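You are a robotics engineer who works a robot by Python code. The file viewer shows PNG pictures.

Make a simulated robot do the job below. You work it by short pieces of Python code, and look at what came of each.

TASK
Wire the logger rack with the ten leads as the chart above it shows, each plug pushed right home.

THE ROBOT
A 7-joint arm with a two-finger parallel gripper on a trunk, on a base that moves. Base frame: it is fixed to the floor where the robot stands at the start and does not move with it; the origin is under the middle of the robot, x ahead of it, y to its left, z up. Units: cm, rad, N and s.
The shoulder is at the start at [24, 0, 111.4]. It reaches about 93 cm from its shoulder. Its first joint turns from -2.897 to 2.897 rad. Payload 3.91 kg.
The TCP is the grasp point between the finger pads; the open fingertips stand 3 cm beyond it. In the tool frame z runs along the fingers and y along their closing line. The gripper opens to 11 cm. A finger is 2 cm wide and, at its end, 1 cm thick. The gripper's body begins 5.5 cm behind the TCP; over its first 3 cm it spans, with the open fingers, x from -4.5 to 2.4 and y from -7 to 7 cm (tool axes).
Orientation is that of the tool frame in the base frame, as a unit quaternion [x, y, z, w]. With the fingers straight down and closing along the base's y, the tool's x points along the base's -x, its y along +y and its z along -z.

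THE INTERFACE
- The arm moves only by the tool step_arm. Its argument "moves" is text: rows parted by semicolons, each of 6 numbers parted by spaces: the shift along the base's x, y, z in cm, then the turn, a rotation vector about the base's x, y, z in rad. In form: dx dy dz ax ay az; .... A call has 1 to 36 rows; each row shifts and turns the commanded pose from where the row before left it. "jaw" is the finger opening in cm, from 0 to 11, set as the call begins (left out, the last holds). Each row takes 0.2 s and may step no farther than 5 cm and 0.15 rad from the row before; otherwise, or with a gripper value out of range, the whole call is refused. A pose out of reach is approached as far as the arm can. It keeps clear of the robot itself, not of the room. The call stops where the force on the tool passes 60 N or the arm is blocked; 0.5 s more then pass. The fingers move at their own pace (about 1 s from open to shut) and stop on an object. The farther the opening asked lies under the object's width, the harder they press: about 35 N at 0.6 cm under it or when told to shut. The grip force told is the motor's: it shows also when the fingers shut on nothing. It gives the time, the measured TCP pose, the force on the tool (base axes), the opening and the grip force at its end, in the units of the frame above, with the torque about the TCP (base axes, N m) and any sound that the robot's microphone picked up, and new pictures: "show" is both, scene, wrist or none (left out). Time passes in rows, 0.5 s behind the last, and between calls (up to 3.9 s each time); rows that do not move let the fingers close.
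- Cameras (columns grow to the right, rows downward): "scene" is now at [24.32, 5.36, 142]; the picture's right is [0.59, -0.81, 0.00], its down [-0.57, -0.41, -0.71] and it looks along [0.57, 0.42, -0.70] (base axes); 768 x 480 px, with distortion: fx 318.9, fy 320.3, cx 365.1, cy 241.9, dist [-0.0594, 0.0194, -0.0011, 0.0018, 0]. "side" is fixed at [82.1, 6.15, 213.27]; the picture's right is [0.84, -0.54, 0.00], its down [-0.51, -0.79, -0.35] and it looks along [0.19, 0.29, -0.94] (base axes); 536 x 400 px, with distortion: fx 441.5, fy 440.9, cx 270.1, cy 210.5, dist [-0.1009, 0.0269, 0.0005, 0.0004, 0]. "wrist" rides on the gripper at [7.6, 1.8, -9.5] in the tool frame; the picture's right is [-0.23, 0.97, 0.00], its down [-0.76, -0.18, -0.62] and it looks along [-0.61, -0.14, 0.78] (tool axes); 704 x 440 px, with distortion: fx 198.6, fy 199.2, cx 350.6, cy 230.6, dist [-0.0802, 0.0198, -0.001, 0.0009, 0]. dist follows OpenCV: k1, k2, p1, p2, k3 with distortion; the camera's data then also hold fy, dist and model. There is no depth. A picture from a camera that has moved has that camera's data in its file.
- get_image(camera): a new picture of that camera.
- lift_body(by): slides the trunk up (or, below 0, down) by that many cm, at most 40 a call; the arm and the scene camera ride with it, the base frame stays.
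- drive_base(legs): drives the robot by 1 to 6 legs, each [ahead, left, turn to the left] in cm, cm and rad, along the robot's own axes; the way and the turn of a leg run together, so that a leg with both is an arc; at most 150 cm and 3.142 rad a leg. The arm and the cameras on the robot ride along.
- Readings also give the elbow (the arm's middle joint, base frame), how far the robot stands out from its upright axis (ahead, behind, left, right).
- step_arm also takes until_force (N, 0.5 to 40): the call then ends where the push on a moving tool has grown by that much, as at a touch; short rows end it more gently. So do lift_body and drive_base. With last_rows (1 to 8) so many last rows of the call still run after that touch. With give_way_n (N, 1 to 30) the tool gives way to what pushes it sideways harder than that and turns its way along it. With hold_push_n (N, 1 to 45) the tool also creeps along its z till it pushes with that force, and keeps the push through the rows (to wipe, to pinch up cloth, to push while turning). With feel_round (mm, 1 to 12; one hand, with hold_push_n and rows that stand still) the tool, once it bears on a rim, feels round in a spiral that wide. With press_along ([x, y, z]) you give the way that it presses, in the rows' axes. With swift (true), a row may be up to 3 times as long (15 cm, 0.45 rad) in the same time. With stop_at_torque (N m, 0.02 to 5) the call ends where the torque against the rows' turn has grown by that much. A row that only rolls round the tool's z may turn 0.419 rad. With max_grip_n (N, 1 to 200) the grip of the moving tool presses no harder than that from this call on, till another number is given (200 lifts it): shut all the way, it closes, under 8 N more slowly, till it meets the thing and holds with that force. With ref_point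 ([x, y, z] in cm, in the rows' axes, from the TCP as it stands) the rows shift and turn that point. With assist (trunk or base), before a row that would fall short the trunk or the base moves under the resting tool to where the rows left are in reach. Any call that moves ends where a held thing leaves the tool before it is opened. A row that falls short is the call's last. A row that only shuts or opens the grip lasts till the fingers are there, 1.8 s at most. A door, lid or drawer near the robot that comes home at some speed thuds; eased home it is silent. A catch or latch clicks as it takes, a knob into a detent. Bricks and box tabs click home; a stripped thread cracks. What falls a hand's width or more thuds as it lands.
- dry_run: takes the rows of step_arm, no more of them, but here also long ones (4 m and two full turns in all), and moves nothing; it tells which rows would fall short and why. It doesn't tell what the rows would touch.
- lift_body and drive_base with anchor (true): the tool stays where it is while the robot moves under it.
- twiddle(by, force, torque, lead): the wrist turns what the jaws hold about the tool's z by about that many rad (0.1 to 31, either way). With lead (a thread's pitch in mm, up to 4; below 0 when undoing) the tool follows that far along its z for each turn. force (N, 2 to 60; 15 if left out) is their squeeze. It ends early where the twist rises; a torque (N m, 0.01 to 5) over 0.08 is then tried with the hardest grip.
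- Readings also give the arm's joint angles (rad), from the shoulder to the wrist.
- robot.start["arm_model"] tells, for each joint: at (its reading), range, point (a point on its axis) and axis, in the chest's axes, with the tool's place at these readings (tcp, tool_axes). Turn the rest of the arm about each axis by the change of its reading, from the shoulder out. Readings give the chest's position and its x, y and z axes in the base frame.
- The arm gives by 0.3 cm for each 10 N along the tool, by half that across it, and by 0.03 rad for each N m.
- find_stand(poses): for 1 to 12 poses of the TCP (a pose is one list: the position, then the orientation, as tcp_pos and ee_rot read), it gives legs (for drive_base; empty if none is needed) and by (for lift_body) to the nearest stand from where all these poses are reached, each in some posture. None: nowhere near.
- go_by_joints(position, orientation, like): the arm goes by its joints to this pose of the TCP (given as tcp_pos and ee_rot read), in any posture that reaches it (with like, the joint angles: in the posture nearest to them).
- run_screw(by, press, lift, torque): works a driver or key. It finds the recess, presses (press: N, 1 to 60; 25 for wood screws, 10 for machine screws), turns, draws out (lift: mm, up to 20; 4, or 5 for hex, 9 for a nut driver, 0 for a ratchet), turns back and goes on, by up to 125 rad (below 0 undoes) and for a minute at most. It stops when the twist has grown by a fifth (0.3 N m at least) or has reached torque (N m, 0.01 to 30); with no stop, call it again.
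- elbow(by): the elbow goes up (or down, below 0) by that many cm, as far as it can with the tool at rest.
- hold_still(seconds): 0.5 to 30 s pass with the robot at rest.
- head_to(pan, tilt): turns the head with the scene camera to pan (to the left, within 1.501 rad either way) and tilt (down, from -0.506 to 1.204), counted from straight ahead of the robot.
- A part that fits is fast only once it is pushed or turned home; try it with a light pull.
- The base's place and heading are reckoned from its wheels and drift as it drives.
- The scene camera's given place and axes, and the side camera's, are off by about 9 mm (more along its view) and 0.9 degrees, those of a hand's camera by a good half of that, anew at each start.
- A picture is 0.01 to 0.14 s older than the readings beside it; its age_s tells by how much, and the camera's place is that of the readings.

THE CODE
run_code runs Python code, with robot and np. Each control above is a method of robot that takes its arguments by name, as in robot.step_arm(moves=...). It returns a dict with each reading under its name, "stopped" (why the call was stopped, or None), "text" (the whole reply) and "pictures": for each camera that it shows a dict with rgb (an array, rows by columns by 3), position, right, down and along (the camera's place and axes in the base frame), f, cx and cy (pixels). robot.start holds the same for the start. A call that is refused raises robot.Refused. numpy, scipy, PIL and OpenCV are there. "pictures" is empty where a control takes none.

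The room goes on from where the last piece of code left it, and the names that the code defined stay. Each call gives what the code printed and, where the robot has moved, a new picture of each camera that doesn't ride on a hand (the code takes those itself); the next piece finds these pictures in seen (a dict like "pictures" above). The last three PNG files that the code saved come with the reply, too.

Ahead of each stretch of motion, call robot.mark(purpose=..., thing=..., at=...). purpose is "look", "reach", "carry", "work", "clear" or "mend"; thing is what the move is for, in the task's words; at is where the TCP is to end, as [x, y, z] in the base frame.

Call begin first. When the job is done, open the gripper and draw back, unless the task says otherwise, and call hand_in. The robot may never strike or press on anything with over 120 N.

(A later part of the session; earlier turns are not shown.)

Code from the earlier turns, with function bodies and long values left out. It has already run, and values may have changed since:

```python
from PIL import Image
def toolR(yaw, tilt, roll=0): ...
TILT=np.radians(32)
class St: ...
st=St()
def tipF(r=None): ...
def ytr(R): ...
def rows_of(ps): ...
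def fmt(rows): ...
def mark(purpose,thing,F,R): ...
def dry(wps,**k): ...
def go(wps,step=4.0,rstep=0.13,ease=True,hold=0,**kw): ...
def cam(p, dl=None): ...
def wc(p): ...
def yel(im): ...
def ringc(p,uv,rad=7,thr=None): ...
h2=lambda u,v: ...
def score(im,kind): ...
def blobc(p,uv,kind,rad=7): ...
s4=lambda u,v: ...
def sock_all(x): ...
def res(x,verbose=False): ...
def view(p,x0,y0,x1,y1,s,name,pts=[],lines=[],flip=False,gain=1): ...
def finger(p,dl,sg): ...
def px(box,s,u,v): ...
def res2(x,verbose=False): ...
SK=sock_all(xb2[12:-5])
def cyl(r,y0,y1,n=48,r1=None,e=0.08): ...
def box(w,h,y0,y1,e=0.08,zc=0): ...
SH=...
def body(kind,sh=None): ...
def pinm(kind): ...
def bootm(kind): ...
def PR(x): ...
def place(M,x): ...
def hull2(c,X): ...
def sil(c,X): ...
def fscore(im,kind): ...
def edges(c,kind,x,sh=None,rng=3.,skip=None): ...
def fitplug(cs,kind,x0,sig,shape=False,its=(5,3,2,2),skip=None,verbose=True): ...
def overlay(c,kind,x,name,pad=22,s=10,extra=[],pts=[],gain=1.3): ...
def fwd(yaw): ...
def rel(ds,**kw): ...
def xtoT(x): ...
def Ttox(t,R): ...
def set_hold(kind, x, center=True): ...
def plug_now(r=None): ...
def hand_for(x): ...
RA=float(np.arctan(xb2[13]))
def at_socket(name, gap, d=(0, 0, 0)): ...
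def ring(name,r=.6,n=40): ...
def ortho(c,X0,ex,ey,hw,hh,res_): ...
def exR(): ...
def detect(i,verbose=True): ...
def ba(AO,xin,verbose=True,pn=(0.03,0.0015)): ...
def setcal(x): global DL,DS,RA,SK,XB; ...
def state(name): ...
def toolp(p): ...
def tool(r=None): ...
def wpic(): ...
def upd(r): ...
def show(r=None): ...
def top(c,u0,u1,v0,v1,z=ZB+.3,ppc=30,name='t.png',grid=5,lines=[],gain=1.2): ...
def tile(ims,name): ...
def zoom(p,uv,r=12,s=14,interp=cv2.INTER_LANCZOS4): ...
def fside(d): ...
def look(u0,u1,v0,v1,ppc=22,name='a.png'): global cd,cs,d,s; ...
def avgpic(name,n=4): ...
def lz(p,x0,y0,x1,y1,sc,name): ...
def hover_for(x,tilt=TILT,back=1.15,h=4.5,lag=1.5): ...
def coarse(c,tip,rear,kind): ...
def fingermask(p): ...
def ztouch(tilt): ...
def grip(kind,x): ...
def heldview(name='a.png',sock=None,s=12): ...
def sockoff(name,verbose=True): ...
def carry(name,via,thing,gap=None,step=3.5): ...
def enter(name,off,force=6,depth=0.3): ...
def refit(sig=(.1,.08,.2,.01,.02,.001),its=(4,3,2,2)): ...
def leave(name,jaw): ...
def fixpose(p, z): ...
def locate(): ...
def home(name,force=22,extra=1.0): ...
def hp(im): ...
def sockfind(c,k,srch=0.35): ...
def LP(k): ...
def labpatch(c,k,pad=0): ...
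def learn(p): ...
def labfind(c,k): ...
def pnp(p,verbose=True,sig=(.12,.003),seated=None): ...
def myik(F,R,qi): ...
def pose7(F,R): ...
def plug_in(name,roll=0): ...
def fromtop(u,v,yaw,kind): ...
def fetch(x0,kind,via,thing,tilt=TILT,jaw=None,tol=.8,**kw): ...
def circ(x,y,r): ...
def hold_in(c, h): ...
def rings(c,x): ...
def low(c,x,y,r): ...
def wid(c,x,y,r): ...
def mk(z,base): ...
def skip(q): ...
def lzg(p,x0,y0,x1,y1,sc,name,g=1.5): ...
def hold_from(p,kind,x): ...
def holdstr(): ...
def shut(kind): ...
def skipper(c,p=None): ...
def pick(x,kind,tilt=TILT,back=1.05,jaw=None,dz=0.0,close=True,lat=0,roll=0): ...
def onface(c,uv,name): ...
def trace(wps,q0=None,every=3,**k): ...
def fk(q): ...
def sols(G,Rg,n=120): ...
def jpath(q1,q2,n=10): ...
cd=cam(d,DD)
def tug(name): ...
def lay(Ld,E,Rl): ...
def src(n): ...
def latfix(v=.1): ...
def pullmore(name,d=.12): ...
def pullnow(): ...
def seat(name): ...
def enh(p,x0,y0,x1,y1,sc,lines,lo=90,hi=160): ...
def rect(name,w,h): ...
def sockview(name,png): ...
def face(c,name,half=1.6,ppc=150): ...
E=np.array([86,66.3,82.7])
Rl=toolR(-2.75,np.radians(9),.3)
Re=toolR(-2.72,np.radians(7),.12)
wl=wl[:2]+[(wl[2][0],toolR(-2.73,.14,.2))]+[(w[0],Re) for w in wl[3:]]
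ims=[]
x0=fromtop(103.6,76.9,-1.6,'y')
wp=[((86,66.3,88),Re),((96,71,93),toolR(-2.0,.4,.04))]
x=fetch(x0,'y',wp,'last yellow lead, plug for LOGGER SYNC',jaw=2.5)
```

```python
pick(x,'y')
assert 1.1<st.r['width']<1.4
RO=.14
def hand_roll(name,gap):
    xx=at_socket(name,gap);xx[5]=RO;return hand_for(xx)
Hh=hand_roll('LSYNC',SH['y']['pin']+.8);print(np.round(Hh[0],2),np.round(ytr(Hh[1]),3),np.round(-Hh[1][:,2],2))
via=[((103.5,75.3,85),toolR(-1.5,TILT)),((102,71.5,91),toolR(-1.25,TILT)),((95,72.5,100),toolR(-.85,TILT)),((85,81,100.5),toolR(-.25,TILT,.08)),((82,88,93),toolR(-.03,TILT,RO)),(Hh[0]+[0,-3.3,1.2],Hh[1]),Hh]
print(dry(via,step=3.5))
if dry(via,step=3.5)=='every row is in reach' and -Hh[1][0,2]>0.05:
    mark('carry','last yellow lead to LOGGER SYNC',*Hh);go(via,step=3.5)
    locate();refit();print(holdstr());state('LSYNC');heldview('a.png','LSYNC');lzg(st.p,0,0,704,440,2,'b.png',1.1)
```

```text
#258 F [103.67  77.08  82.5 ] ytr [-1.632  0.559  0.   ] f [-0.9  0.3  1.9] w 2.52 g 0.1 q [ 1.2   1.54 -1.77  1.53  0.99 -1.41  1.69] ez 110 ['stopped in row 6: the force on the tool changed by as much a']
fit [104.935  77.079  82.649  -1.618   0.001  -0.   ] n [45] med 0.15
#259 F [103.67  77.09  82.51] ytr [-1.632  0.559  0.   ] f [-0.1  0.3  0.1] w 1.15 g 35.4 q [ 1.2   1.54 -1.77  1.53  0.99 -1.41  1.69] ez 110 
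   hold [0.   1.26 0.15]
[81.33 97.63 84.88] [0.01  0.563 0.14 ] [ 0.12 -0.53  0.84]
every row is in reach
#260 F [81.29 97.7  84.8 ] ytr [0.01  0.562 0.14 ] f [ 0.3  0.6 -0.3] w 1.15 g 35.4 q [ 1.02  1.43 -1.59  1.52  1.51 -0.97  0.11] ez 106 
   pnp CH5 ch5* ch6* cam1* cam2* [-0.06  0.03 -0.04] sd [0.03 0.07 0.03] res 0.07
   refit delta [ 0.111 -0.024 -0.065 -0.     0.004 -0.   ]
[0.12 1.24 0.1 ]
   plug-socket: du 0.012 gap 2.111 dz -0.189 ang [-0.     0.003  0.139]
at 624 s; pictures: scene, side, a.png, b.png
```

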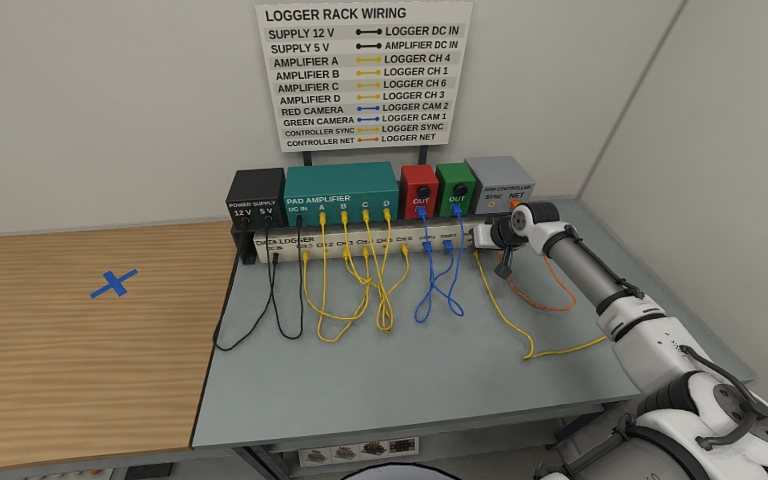

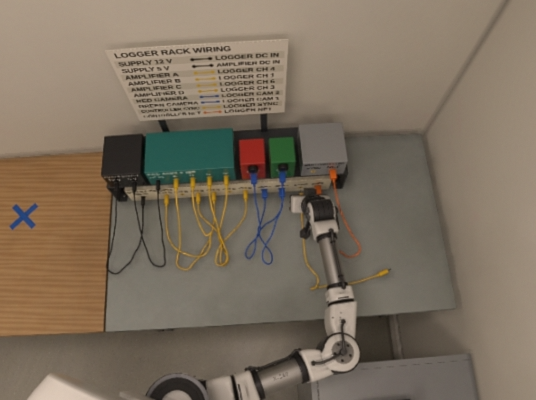

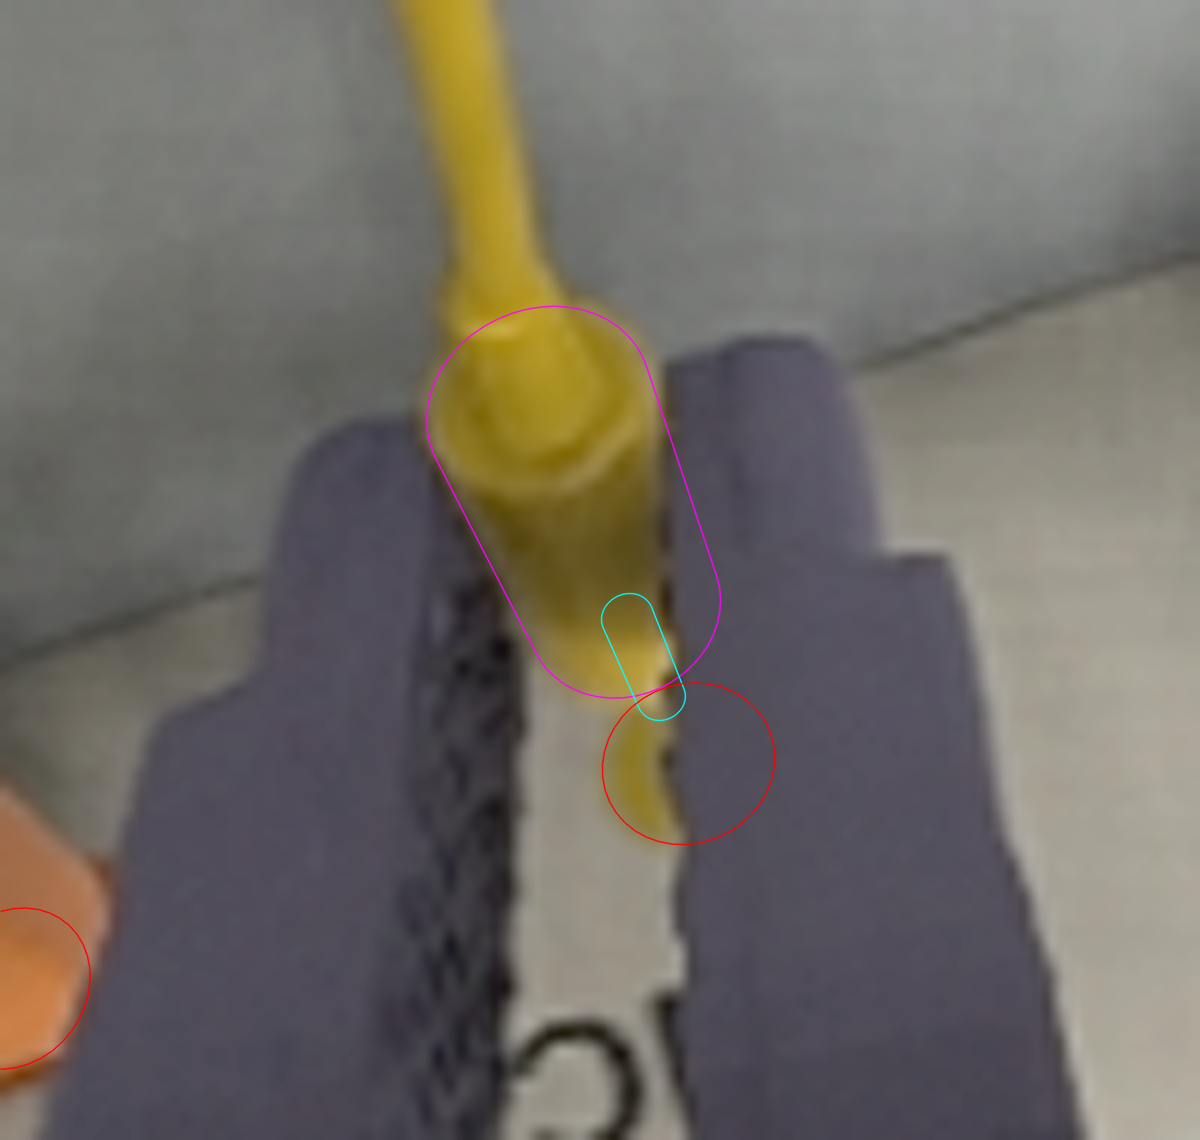

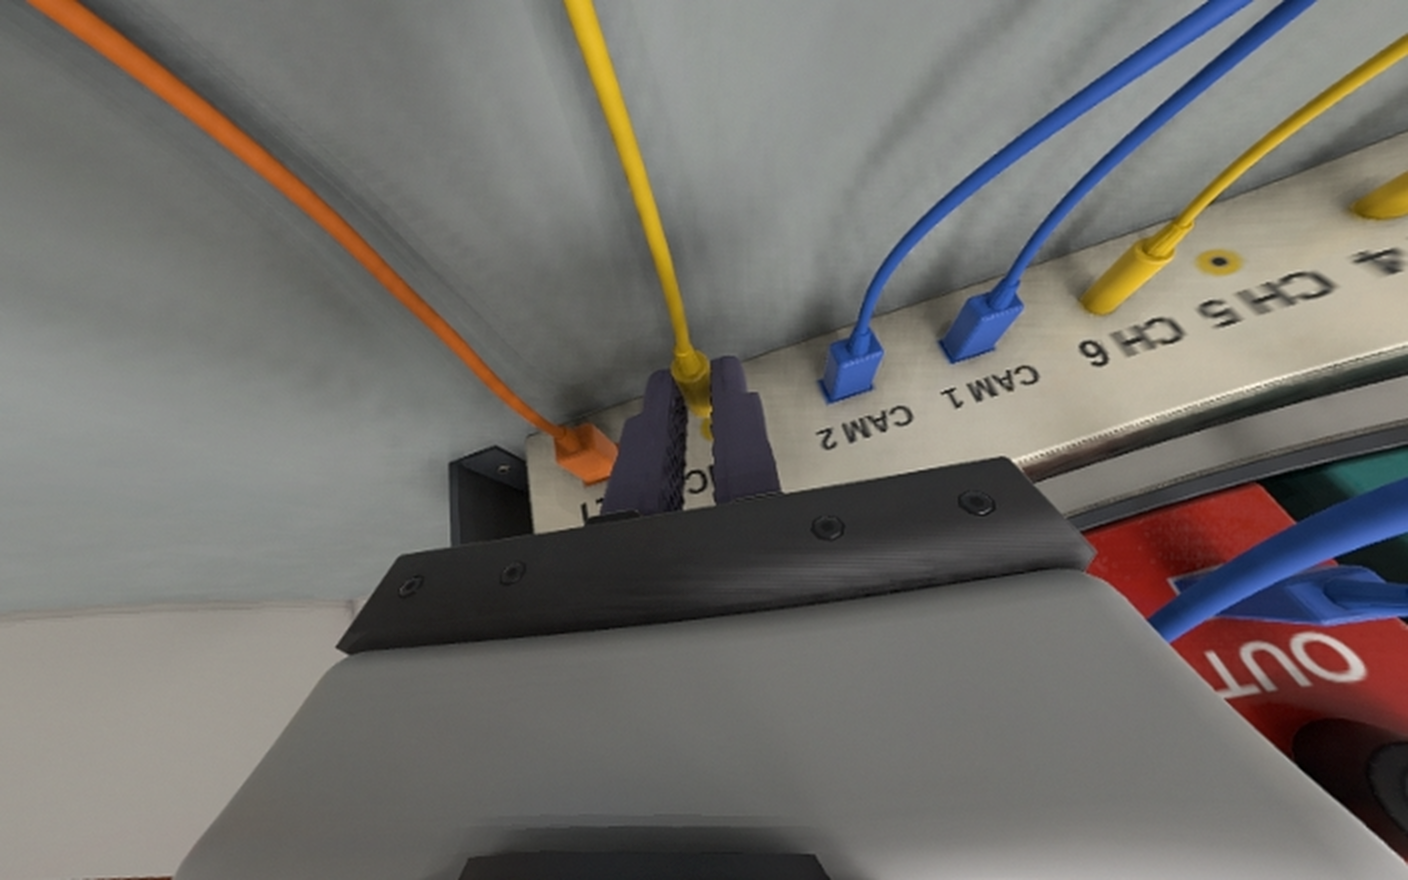

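```python
seat('LSYNC');heldview('b.png','LSYNC')
look(70,124,58,104,20,'a.png');top(cd,70,124,58,104,ppc=20,name='c.png')
```

```text
plug-socket: du 0.012 gap 2.111 dz -0.189 ang [-0.     0.003  0.139]
#261 F [81.32 98.07 84.95] ytr [0.008 0.561 0.141] f [-0.4  0.8 -0.1] w 1.15 g 34.9 q [ 1.01  1.43 -1.59  1.51  1.51 -0.98  0.11] ez 106 
   pnp CH5 ch5* ch6* cam1* cam2* [-0.08 -0.04  0.01] sd [0.03 0.07 0.03] res 0.04
   plug-socket: du 0.026 gap 1.812 dz 0.008 ang [-0.     0.003  0.14 ]
#262 F [81.26 99.33 84.89] ytr [0.009 0.556 0.142] f [-0.   0.4 -1.9] w 1.15 g 35.0 q [ 0.97  1.43 -1.58  1.45  1.52 -0.99  0.1 ] ez 106 ['stopped in row 10: the force on the tool changed by as much ']
   pnp CH5 ch6* cam1* cam2* [-0.1   0.03  0.03] sd [0.03 0.06 0.03] res 0.08
   plug-socket: du -0.037 gap 0.476 dz -0.045 ang [ 0.001 -0.003  0.141]
   plug-socket: du -0.037 gap 0.476 dz -0.045 ang [ 0.001 -0.003  0.141]
#263 F [81.33 99.97 85.04] ytr [0.015 0.54  0.144] f [-0.9 -5.1 -1. ] w 1.15 g 35.0 q [ 0.94  1.42 -1.57  1.42  1.53 -1.01  0.08] ez 106 ['heard: snap', 'stopped in row 9: the force on the tool changed by as much a']
#264 F [81.17 99.93 84.73] ytr [0.008 0.558 0.141] f [ 0.5  4.1 -3. ] w 1.15 g 34.9 q [ 0.96  1.42 -1.57  1.44  1.51 -0.99  0.1 ] ez 106 
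   pnp CH5 ch6* cam1* cam2* [-0.02  0.02  0.15] sd [0.03 0.06 0.03] res 0.04
   plug-socket: du -0.051 gap -0.110 dz -0.074 ang [-0.001  0.     0.14 ]
    LSYNC ['heard: snap'] pull 4.1 gap -0.11
LSYNC seated
at 631 s; pictures: scene, side, b.png, a.png, c.png
```

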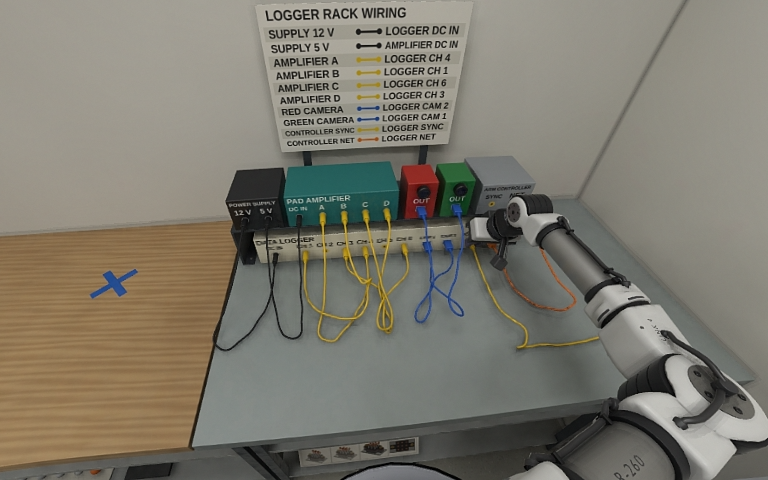

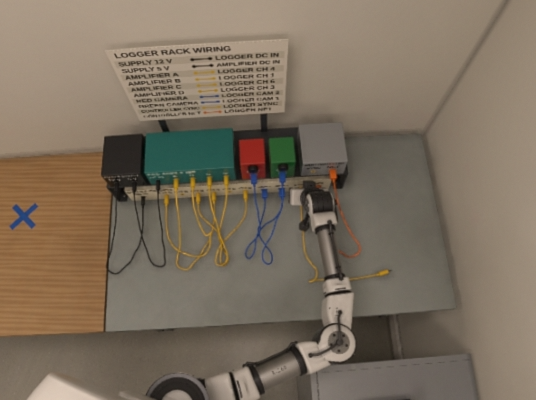

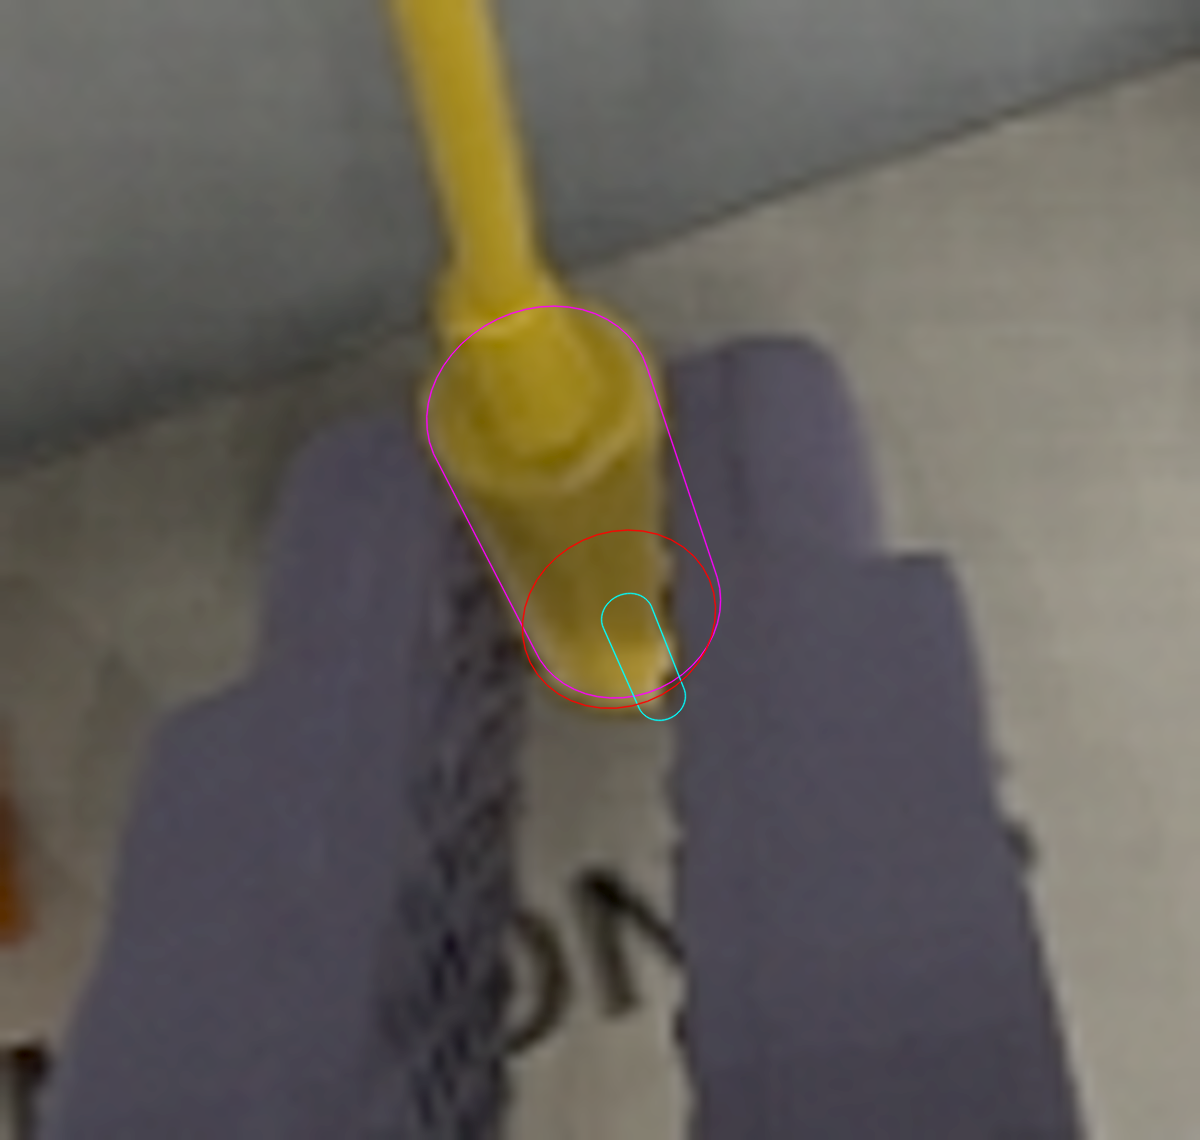

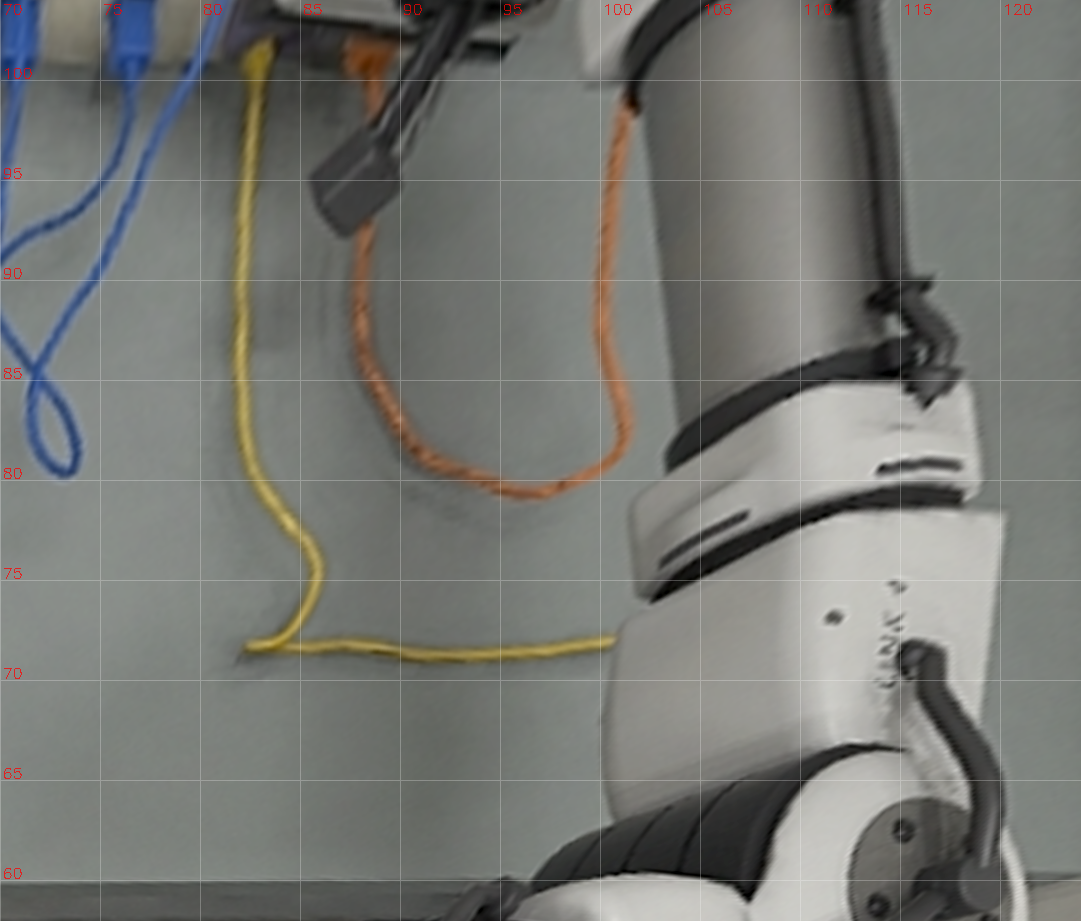

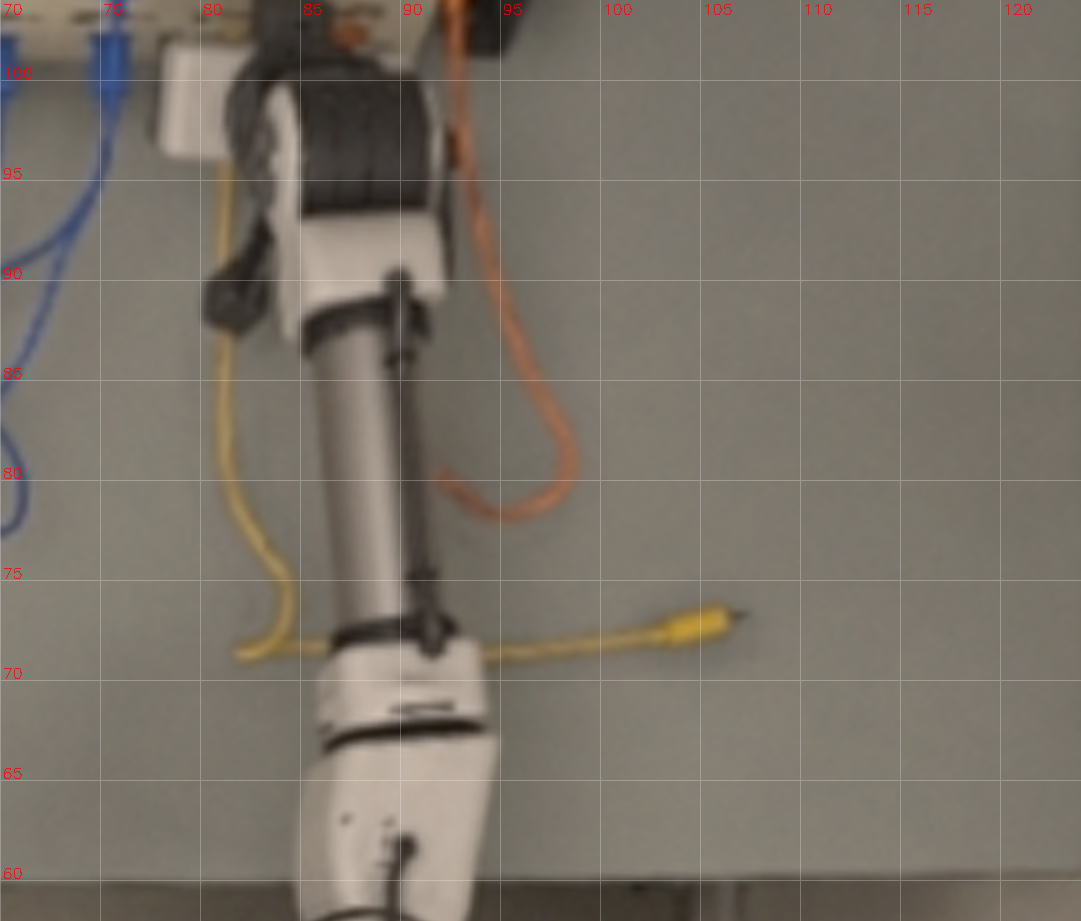

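```python
x0=fromtop(104.7,72.7,-1.36,'y')
F=tipF();R=tool()[1]
leave('LSYNC',2.6)
wp=[(F+[.15,-1.5,1.3],R),(F+[.4,-6,3.3],R),((83,85,95.5),toolR(-.15,TILT,.08)),((94,76,96),toolR(-.9,TILT))]
x=fetch(x0,'y',wp,'last yellow lead, plug for CONTROLLER SYNC')
```

```text
#265 F [81.18 99.89 84.76] ytr [0.01  0.558 0.141] f [-0.1  0.4 -0.8] w 2.55 g 0.2 q [ 0.96  1.42 -1.57  1.44  1.51 -0.99  0.09] ez 106 
#266 F [103.49  72.25  87.39] ytr [-1.361  0.563  0.001] f [0.  0.  0.1] w 2.55 g 0.1 q [ 1.44  1.61 -1.69  1.78  1.03 -1.32  1.41] ez 112 
   pnp: nothing
fit [106.1    73.008  82.68   -1.331   0.      0.   ] n [66] med 0.1
at 636 s; pictures: scene, side, b.png
```

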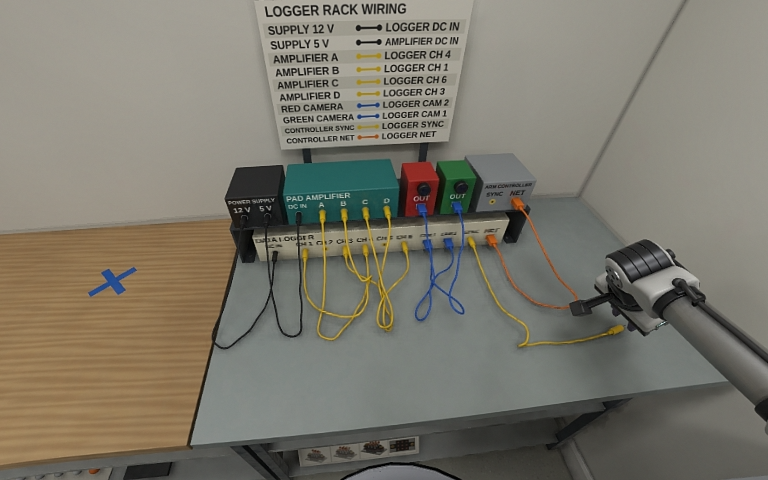

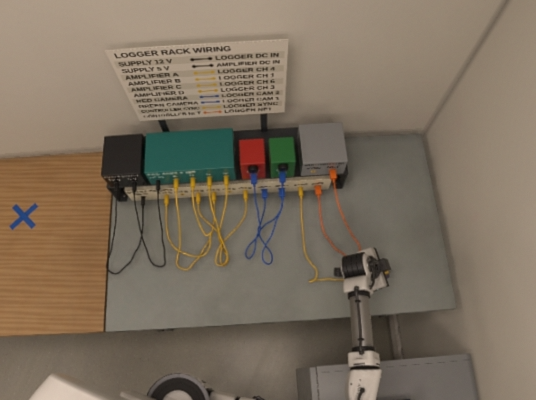

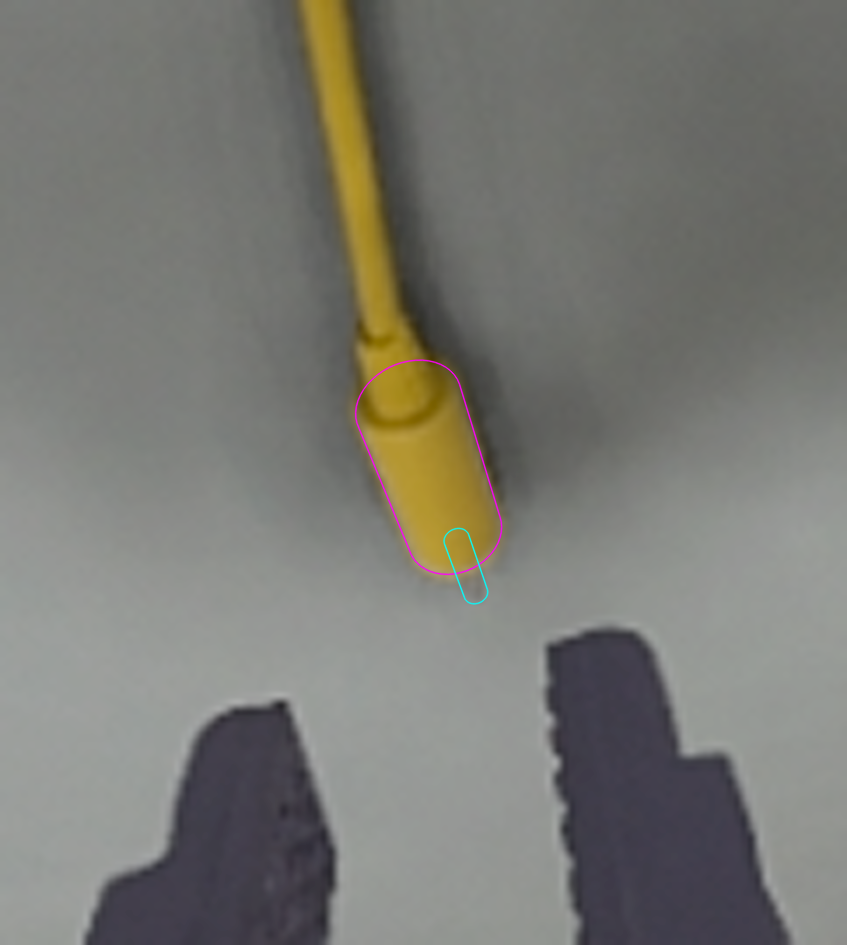

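```python
pick(x,'y')
assert 1.1<st.r['width']<1.4
via=[((104.3,73,88),toolR(-1.25,TILT)),((99,75,97.5),toolR(-.85,TILT)),((88,84,100.5),toolR(-.25,TILT)),((84.7,91.5,98),toolR(0,TILT))]
carry('SYNC',via,'last yellow lead, CONTROLLER SYNC')
locate();refit();print(holdstr());state('SYNC');heldview('a.png','SYNC')
```

```text
#267 F [105.09  72.63  82.62] ytr [-1.332  0.555  0.004] f [-0.7 -0.3  1.4] w 2.55 g 0.6 q [ 1.42  1.54 -1.75  1.69  0.96 -1.24  1.36] ez 109 ['stopped in row 6: the force on the tool changed by as much a']
fit [105.964  72.996  82.765  -1.324   0.002   0.   ] n [72] med 0.21
#268 F [105.2   72.75  82.59] ytr [-1.333  0.556  0.003] f [-0.2 -0.4  0.1] w 1.11 g 34.7 q [ 1.42  1.54 -1.75  1.69  0.96 -1.24  1.36] ez 109 
   hold [0.   0.94 0.14]
#269 F [84.37 98.08 96.45] ytr [ 0.01   0.552 -0.001] f [ 0.1 -0.5 -0.3] w 1.11 g 34.9 q [ 1.    1.6  -1.49  1.5   1.54 -1.11  0.11] ez 113 
   plug-socket: du 0.004 gap 2.083 dz 0.053 ang [-0.    -0.002 -0.001]
   pnp red* green* CH5 ch5* ch6* cam2* lsync* [-0.12 -0.03 -0.05] sd [0.02 0.04 0.03] res 0.14
   refit delta [ 0.12  -0.04  -0.002  0.003  0.003 -0.   ]
[0.12 0.9  0.14]
   plug-socket: du 0.001 gap 2.157 dz -0.004 ang [ 0.001 -0.    -0.003]
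at 644 s; pictures: scene, side, a.png
```

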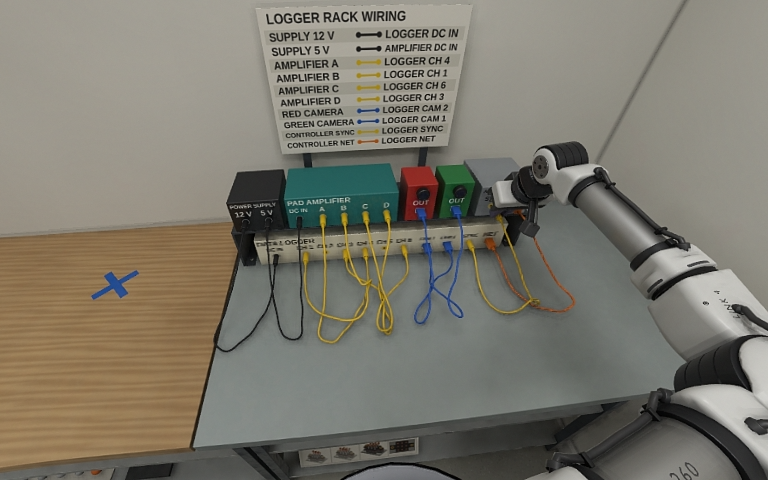

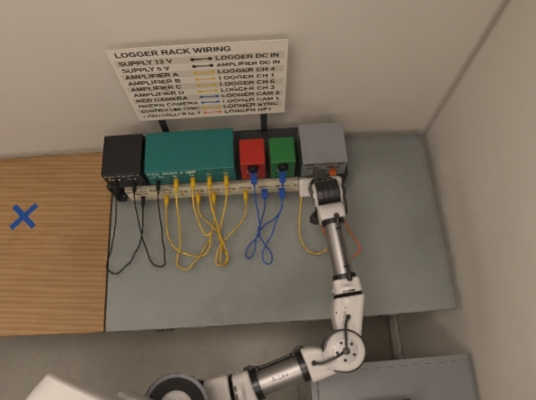

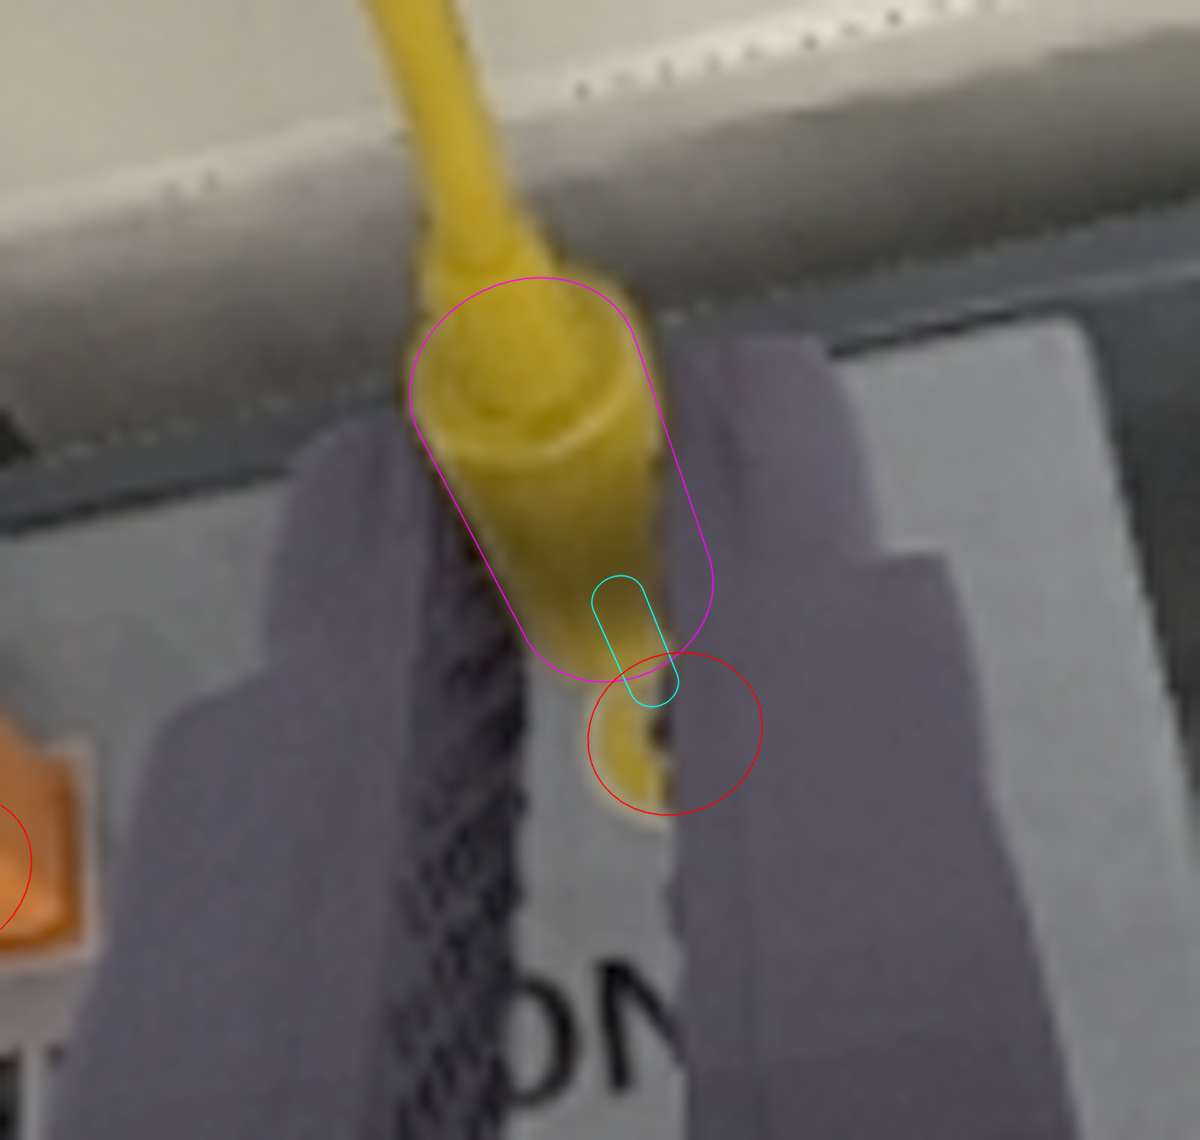

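```python
seat('SYNC');heldview('a.png','SYNC');print(sorted(st.seated),len(st.seated))
```

```text
plug-socket: du 0.001 gap 2.157 dz -0.004 ang [ 0.001 -0.    -0.003]
#270 F [84.14 99.77 96.24] ytr [ 0.009  0.555 -0.003] f [0.5 0.4 2.3] w 1.11 g 35.1 q [ 0.96  1.6  -1.48  1.45  1.53 -1.11  0.1 ] ez 113 ['stopped in row 10: the force on the tool changed by as much ']
   pnp red* green* net* CH5 ch6* cam2* lsync* [ 0.06 -0.06  0.08] sd [0.02 0.02 0.02] res 0.16
   plug-socket: du -0.027 gap 0.501 dz -0.082 ang [-0.     0.002 -0.003]
   plug-socket: du -0.027 gap 0.501 dz -0.082 ang [-0.     0.002 -0.003]
#271 F [ 84.29 100.35  96.29] ytr [ 0.013  0.541 -0.002] f [-0.1 -4.8  2. ] w 1.11 g 34.9 q [ 0.94  1.59 -1.48  1.42  1.53 -1.13  0.09] ez 113 ['heard: snap', 'stopped in row 9: the force on the tool changed by as much a']
#272 F [ 84.27 100.33  96.26] ytr [ 0.012  0.559 -0.005] f [1.  3.3 2.4] w 1.11 g 35.0 q [ 0.95  1.59 -1.48  1.43  1.52 -1.11  0.09] ez 113 
   pnp red* green* net* ch6* cam1* cam2* lsync* [-0.06 -0.16  0.04] sd [0.02 0.03 0.02] res 0.15
   plug-socket: du -0.020 gap 0.029 dz -0.101 ang [ 0.003  0.006 -0.005]
    SYNC ['heard: snap'] pull 3.3 gap 0.03
SYNC seated
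['12V', '5V', 'A', 'ADC', 'B', 'C', 'CAM1', 'CAM2', 'CH1', 'CH3', 'CH4', 'CH6', 'D', 'GREEN', 'LDC', 'LNET', 'LSYNC', 'NET', 'RED', 'SYNC'] 20
at 650 s; pictures: scene, side, a.png
```

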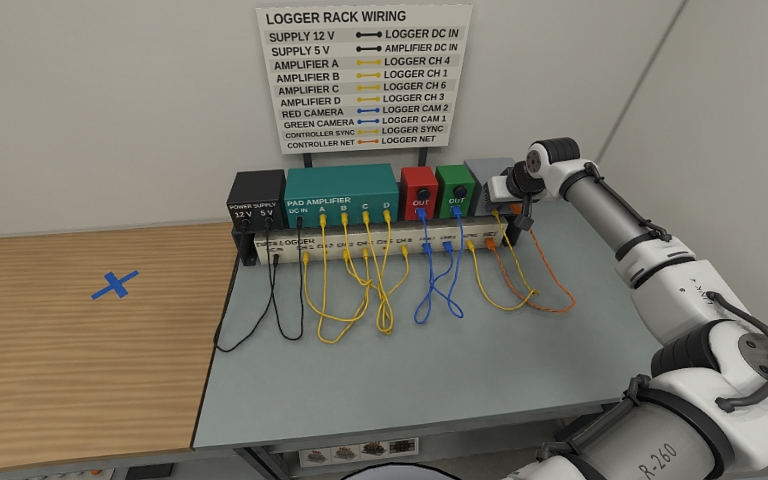

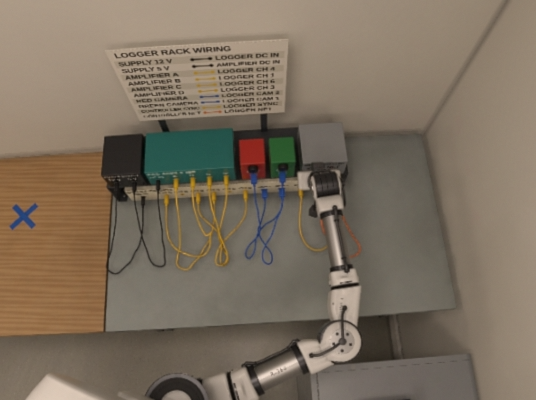

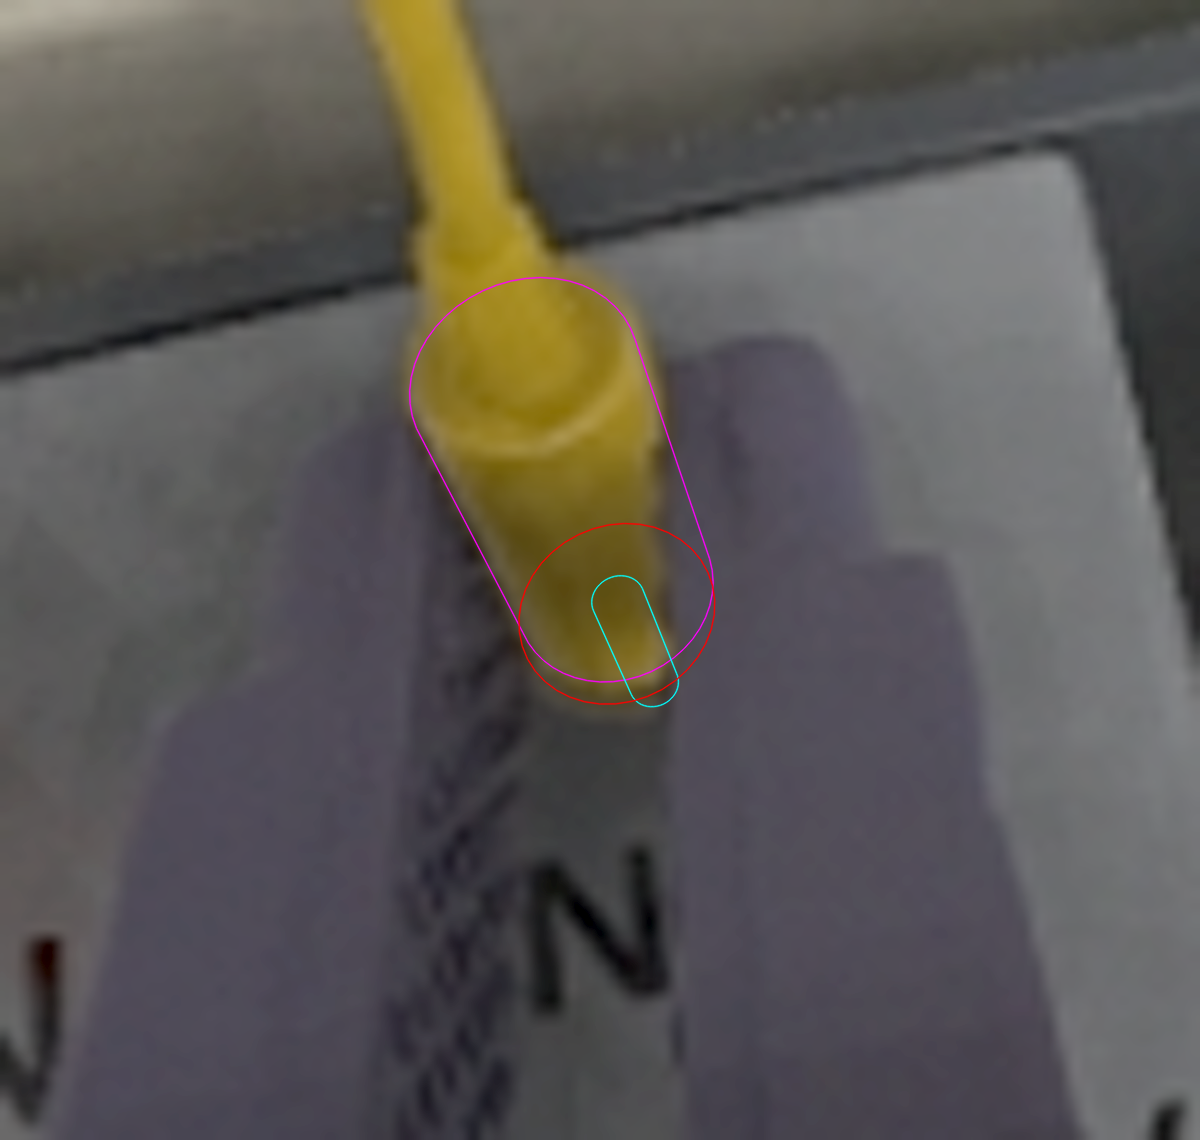

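```python
wp=leave('SYNC',2.65)
Rr=toolR(.0,np.radians(45));Fr=np.array([81,93,108.])
mark('clear','last yellow lead',Fr,Rr)
wp=wp[:1]+[(wp[0][0]+[0,-3.5,4],wp[0][1]),(Fr,Rr)]
print(dry(wp));go(wp)
st.p=avgpic('wrist',4);locate();lzg(st.p,0,0,704,440,2,'a.png',1.1)
c=wc(st.p)
for n in ['SYNC','NET','GREEN','RED','LSYNC','LNET','CAM2','CAM1','CH6']:
    try:
        k=st.seated[n];xx=fitplug([c],k,at_socket(n,0),np.array((.03,.4,.03,.01,.01,.01)),its=(4,3,2,2),verbose=False);print(n,'gap %.2f'%(-(xx[:3]-SK[n])@fwd(RA)))
    except Exception as e: print(n,'--',str(e)[:50])
```

```text
#273 F [ 84.26 100.33  96.24] ytr [ 0.012  0.56  -0.004] f [0.2 0.6 0.3] w 2.62 g 0.0 q [ 0.95  1.59 -1.48  1.44  1.52 -1.11  0.09] ez 112 
every row is in reach
#274 F [ 81.21  92.78 107.79] ytr [0.    0.778 0.003] f [0.1 0.8 0.1] w 2.62 g 0.0 q [ 1.23  1.63 -1.29  1.84  1.52 -1.07  0.27] ez 115 
   pnp c* d* red* green* sync* net* ch6* cam1* cam2* [-0.21 -0.08  0.11] sd [0.04 0.05 0.04] res 0.15
SYNC gap -0.06
NET gap -0.18
GREEN gap -0.03
RED gap -0.14
LSYNC gap -0.09
LNET gap -0.16
CAM2 gap -0.13
CAM1 gap -0.14
CH6 gap -0.08
at 653 s; pictures: scene, side, a.png
```

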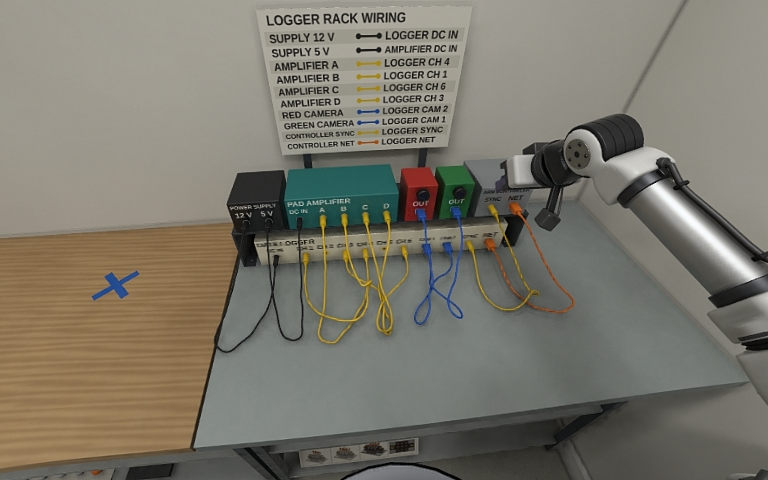

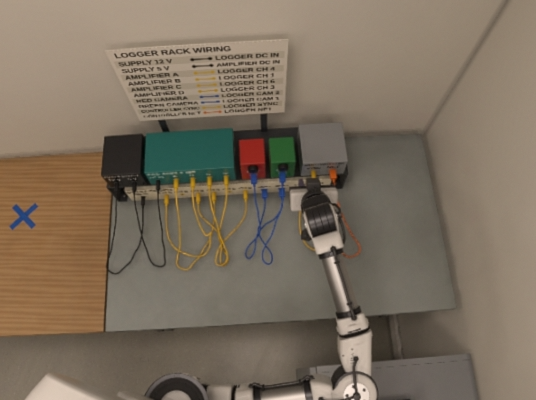

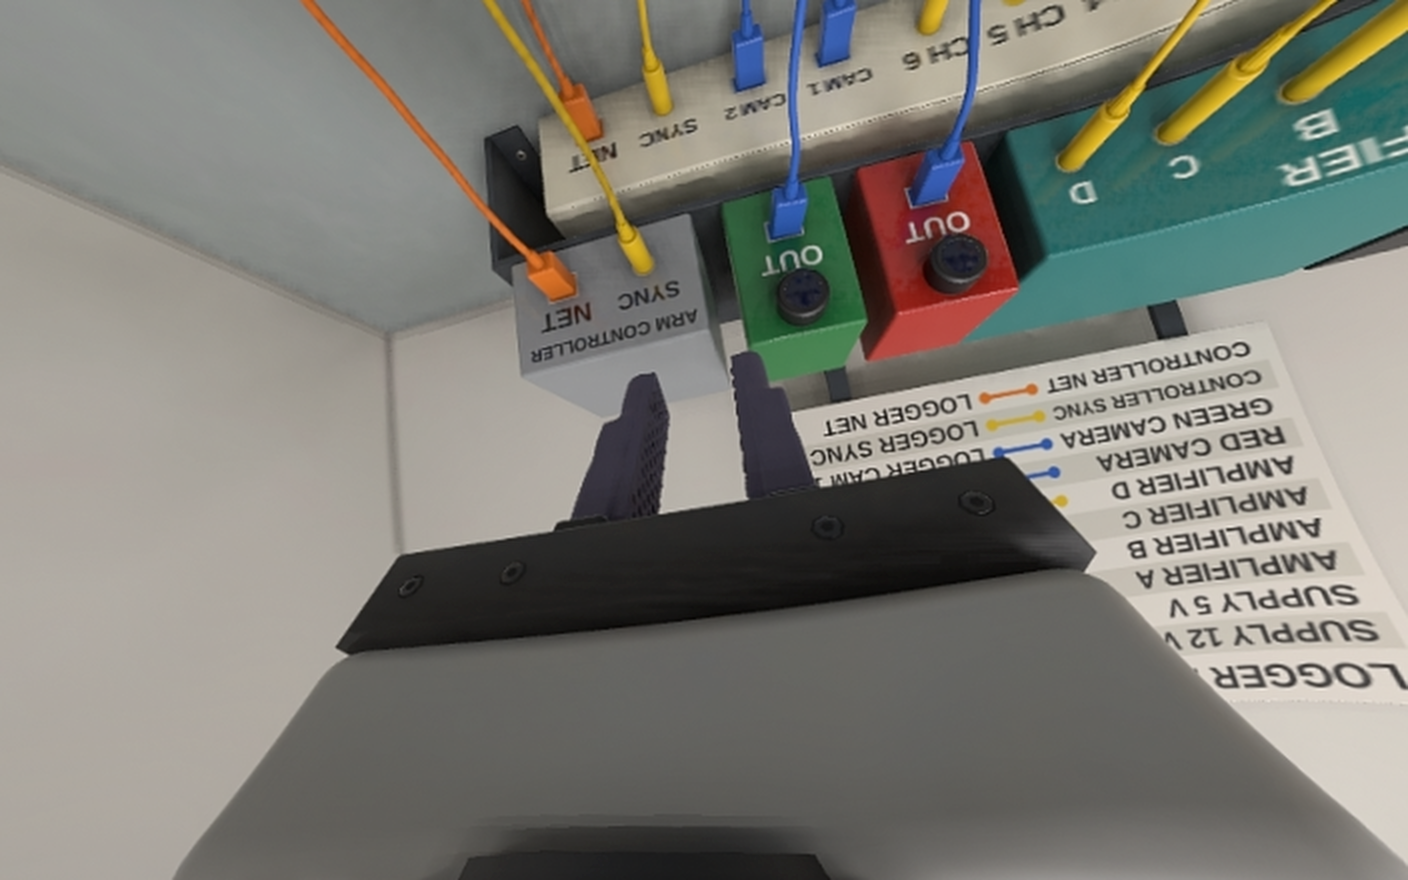

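```python
Rr=toolR(.5,np.radians(38));Fr=np.array([84,72,110.])
mark('clear','logger rack',Fr,Rr);print(dry([(Fr,Rr)]));go([(Fr,Rr)])
s=avgpic('scene',6);d=avgpic('side',6)
lzg(s,205,150,585,360,4,'a.png',1.15)
lzg(d,95,140,375,290,5,'b.png',1.15)
lzg(s,250,0,480,160,5,'c.png',1)
# depth of the left-hand plugs in the last wrist picture that saw them (after the orange lead was freed)
for p in st.W[::-1]:
    t_=p['r']['t']
    if 525<t_<540:
        c=wc(p);out=[]
        for n in ['12V','5V','ADC','A','B','C','D','LDC','CH1','CH3','CH4']:
            try:
                xx=fitplug([c],st.seated[n],at_socket(n,0),np.array((.2,.4,.2,.01,.01,.01)),its=(4,3,2,2),verbose=False);out.append('%s %.2f'%(n,-(xx[:3]-SK[n])@fwd(RA)))
            except Exception as e: out.append(n+' --')
        print(t_,out)
```

```text
every row is in reach
#275 F [ 84.03  71.97 110.11] ytr [ 0.498  0.669 -0.005] f [-0.4  0.6 -0.6] w 2.62 g 0.0 q [ 1.6   1.5  -1.06  1.88  2.02 -1.5  -0.52] ez 111 
532.3 ['12V -0.15', '5V -0.11', 'ADC -0.19', 'A -0.31', 'B -0.24', 'C 0.00', 'D 0.00', 'LDC -0.35', 'CH1 -0.28', 'CH3 -0.33', 'CH4 0.00']
530.4 ['12V -0.12', '5V -0.07', 'ADC -0.12', 'A -0.27', 'B -0.26', 'C -0.25', 'D -0.30', 'LDC -0.30', 'CH1 -0.23', 'CH3 -0.22', 'CH4 -0.24']
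526.7 ['12V 0.00', '5V 0.00', 'ADC 0.00', 'A 0.18', 'B 0.00', 'C 0.00', 'D 0.00', 'LDC 0.00', 'CH1 -0.07', 'CH3 -0.14', 'CH4 0.00']
526.0 ['12V 0.00', '5V 0.00', 'ADC 0.00', 'A 0.06', 'B 0.00', 'C 0.00', 'D 0.00', 'LDC 0.00', 'CH1 -0.17', 'CH3 -0.18', 'CH4 0.00']
at 655 s; pictures: scene, side, a.png, b.png, c.png
```

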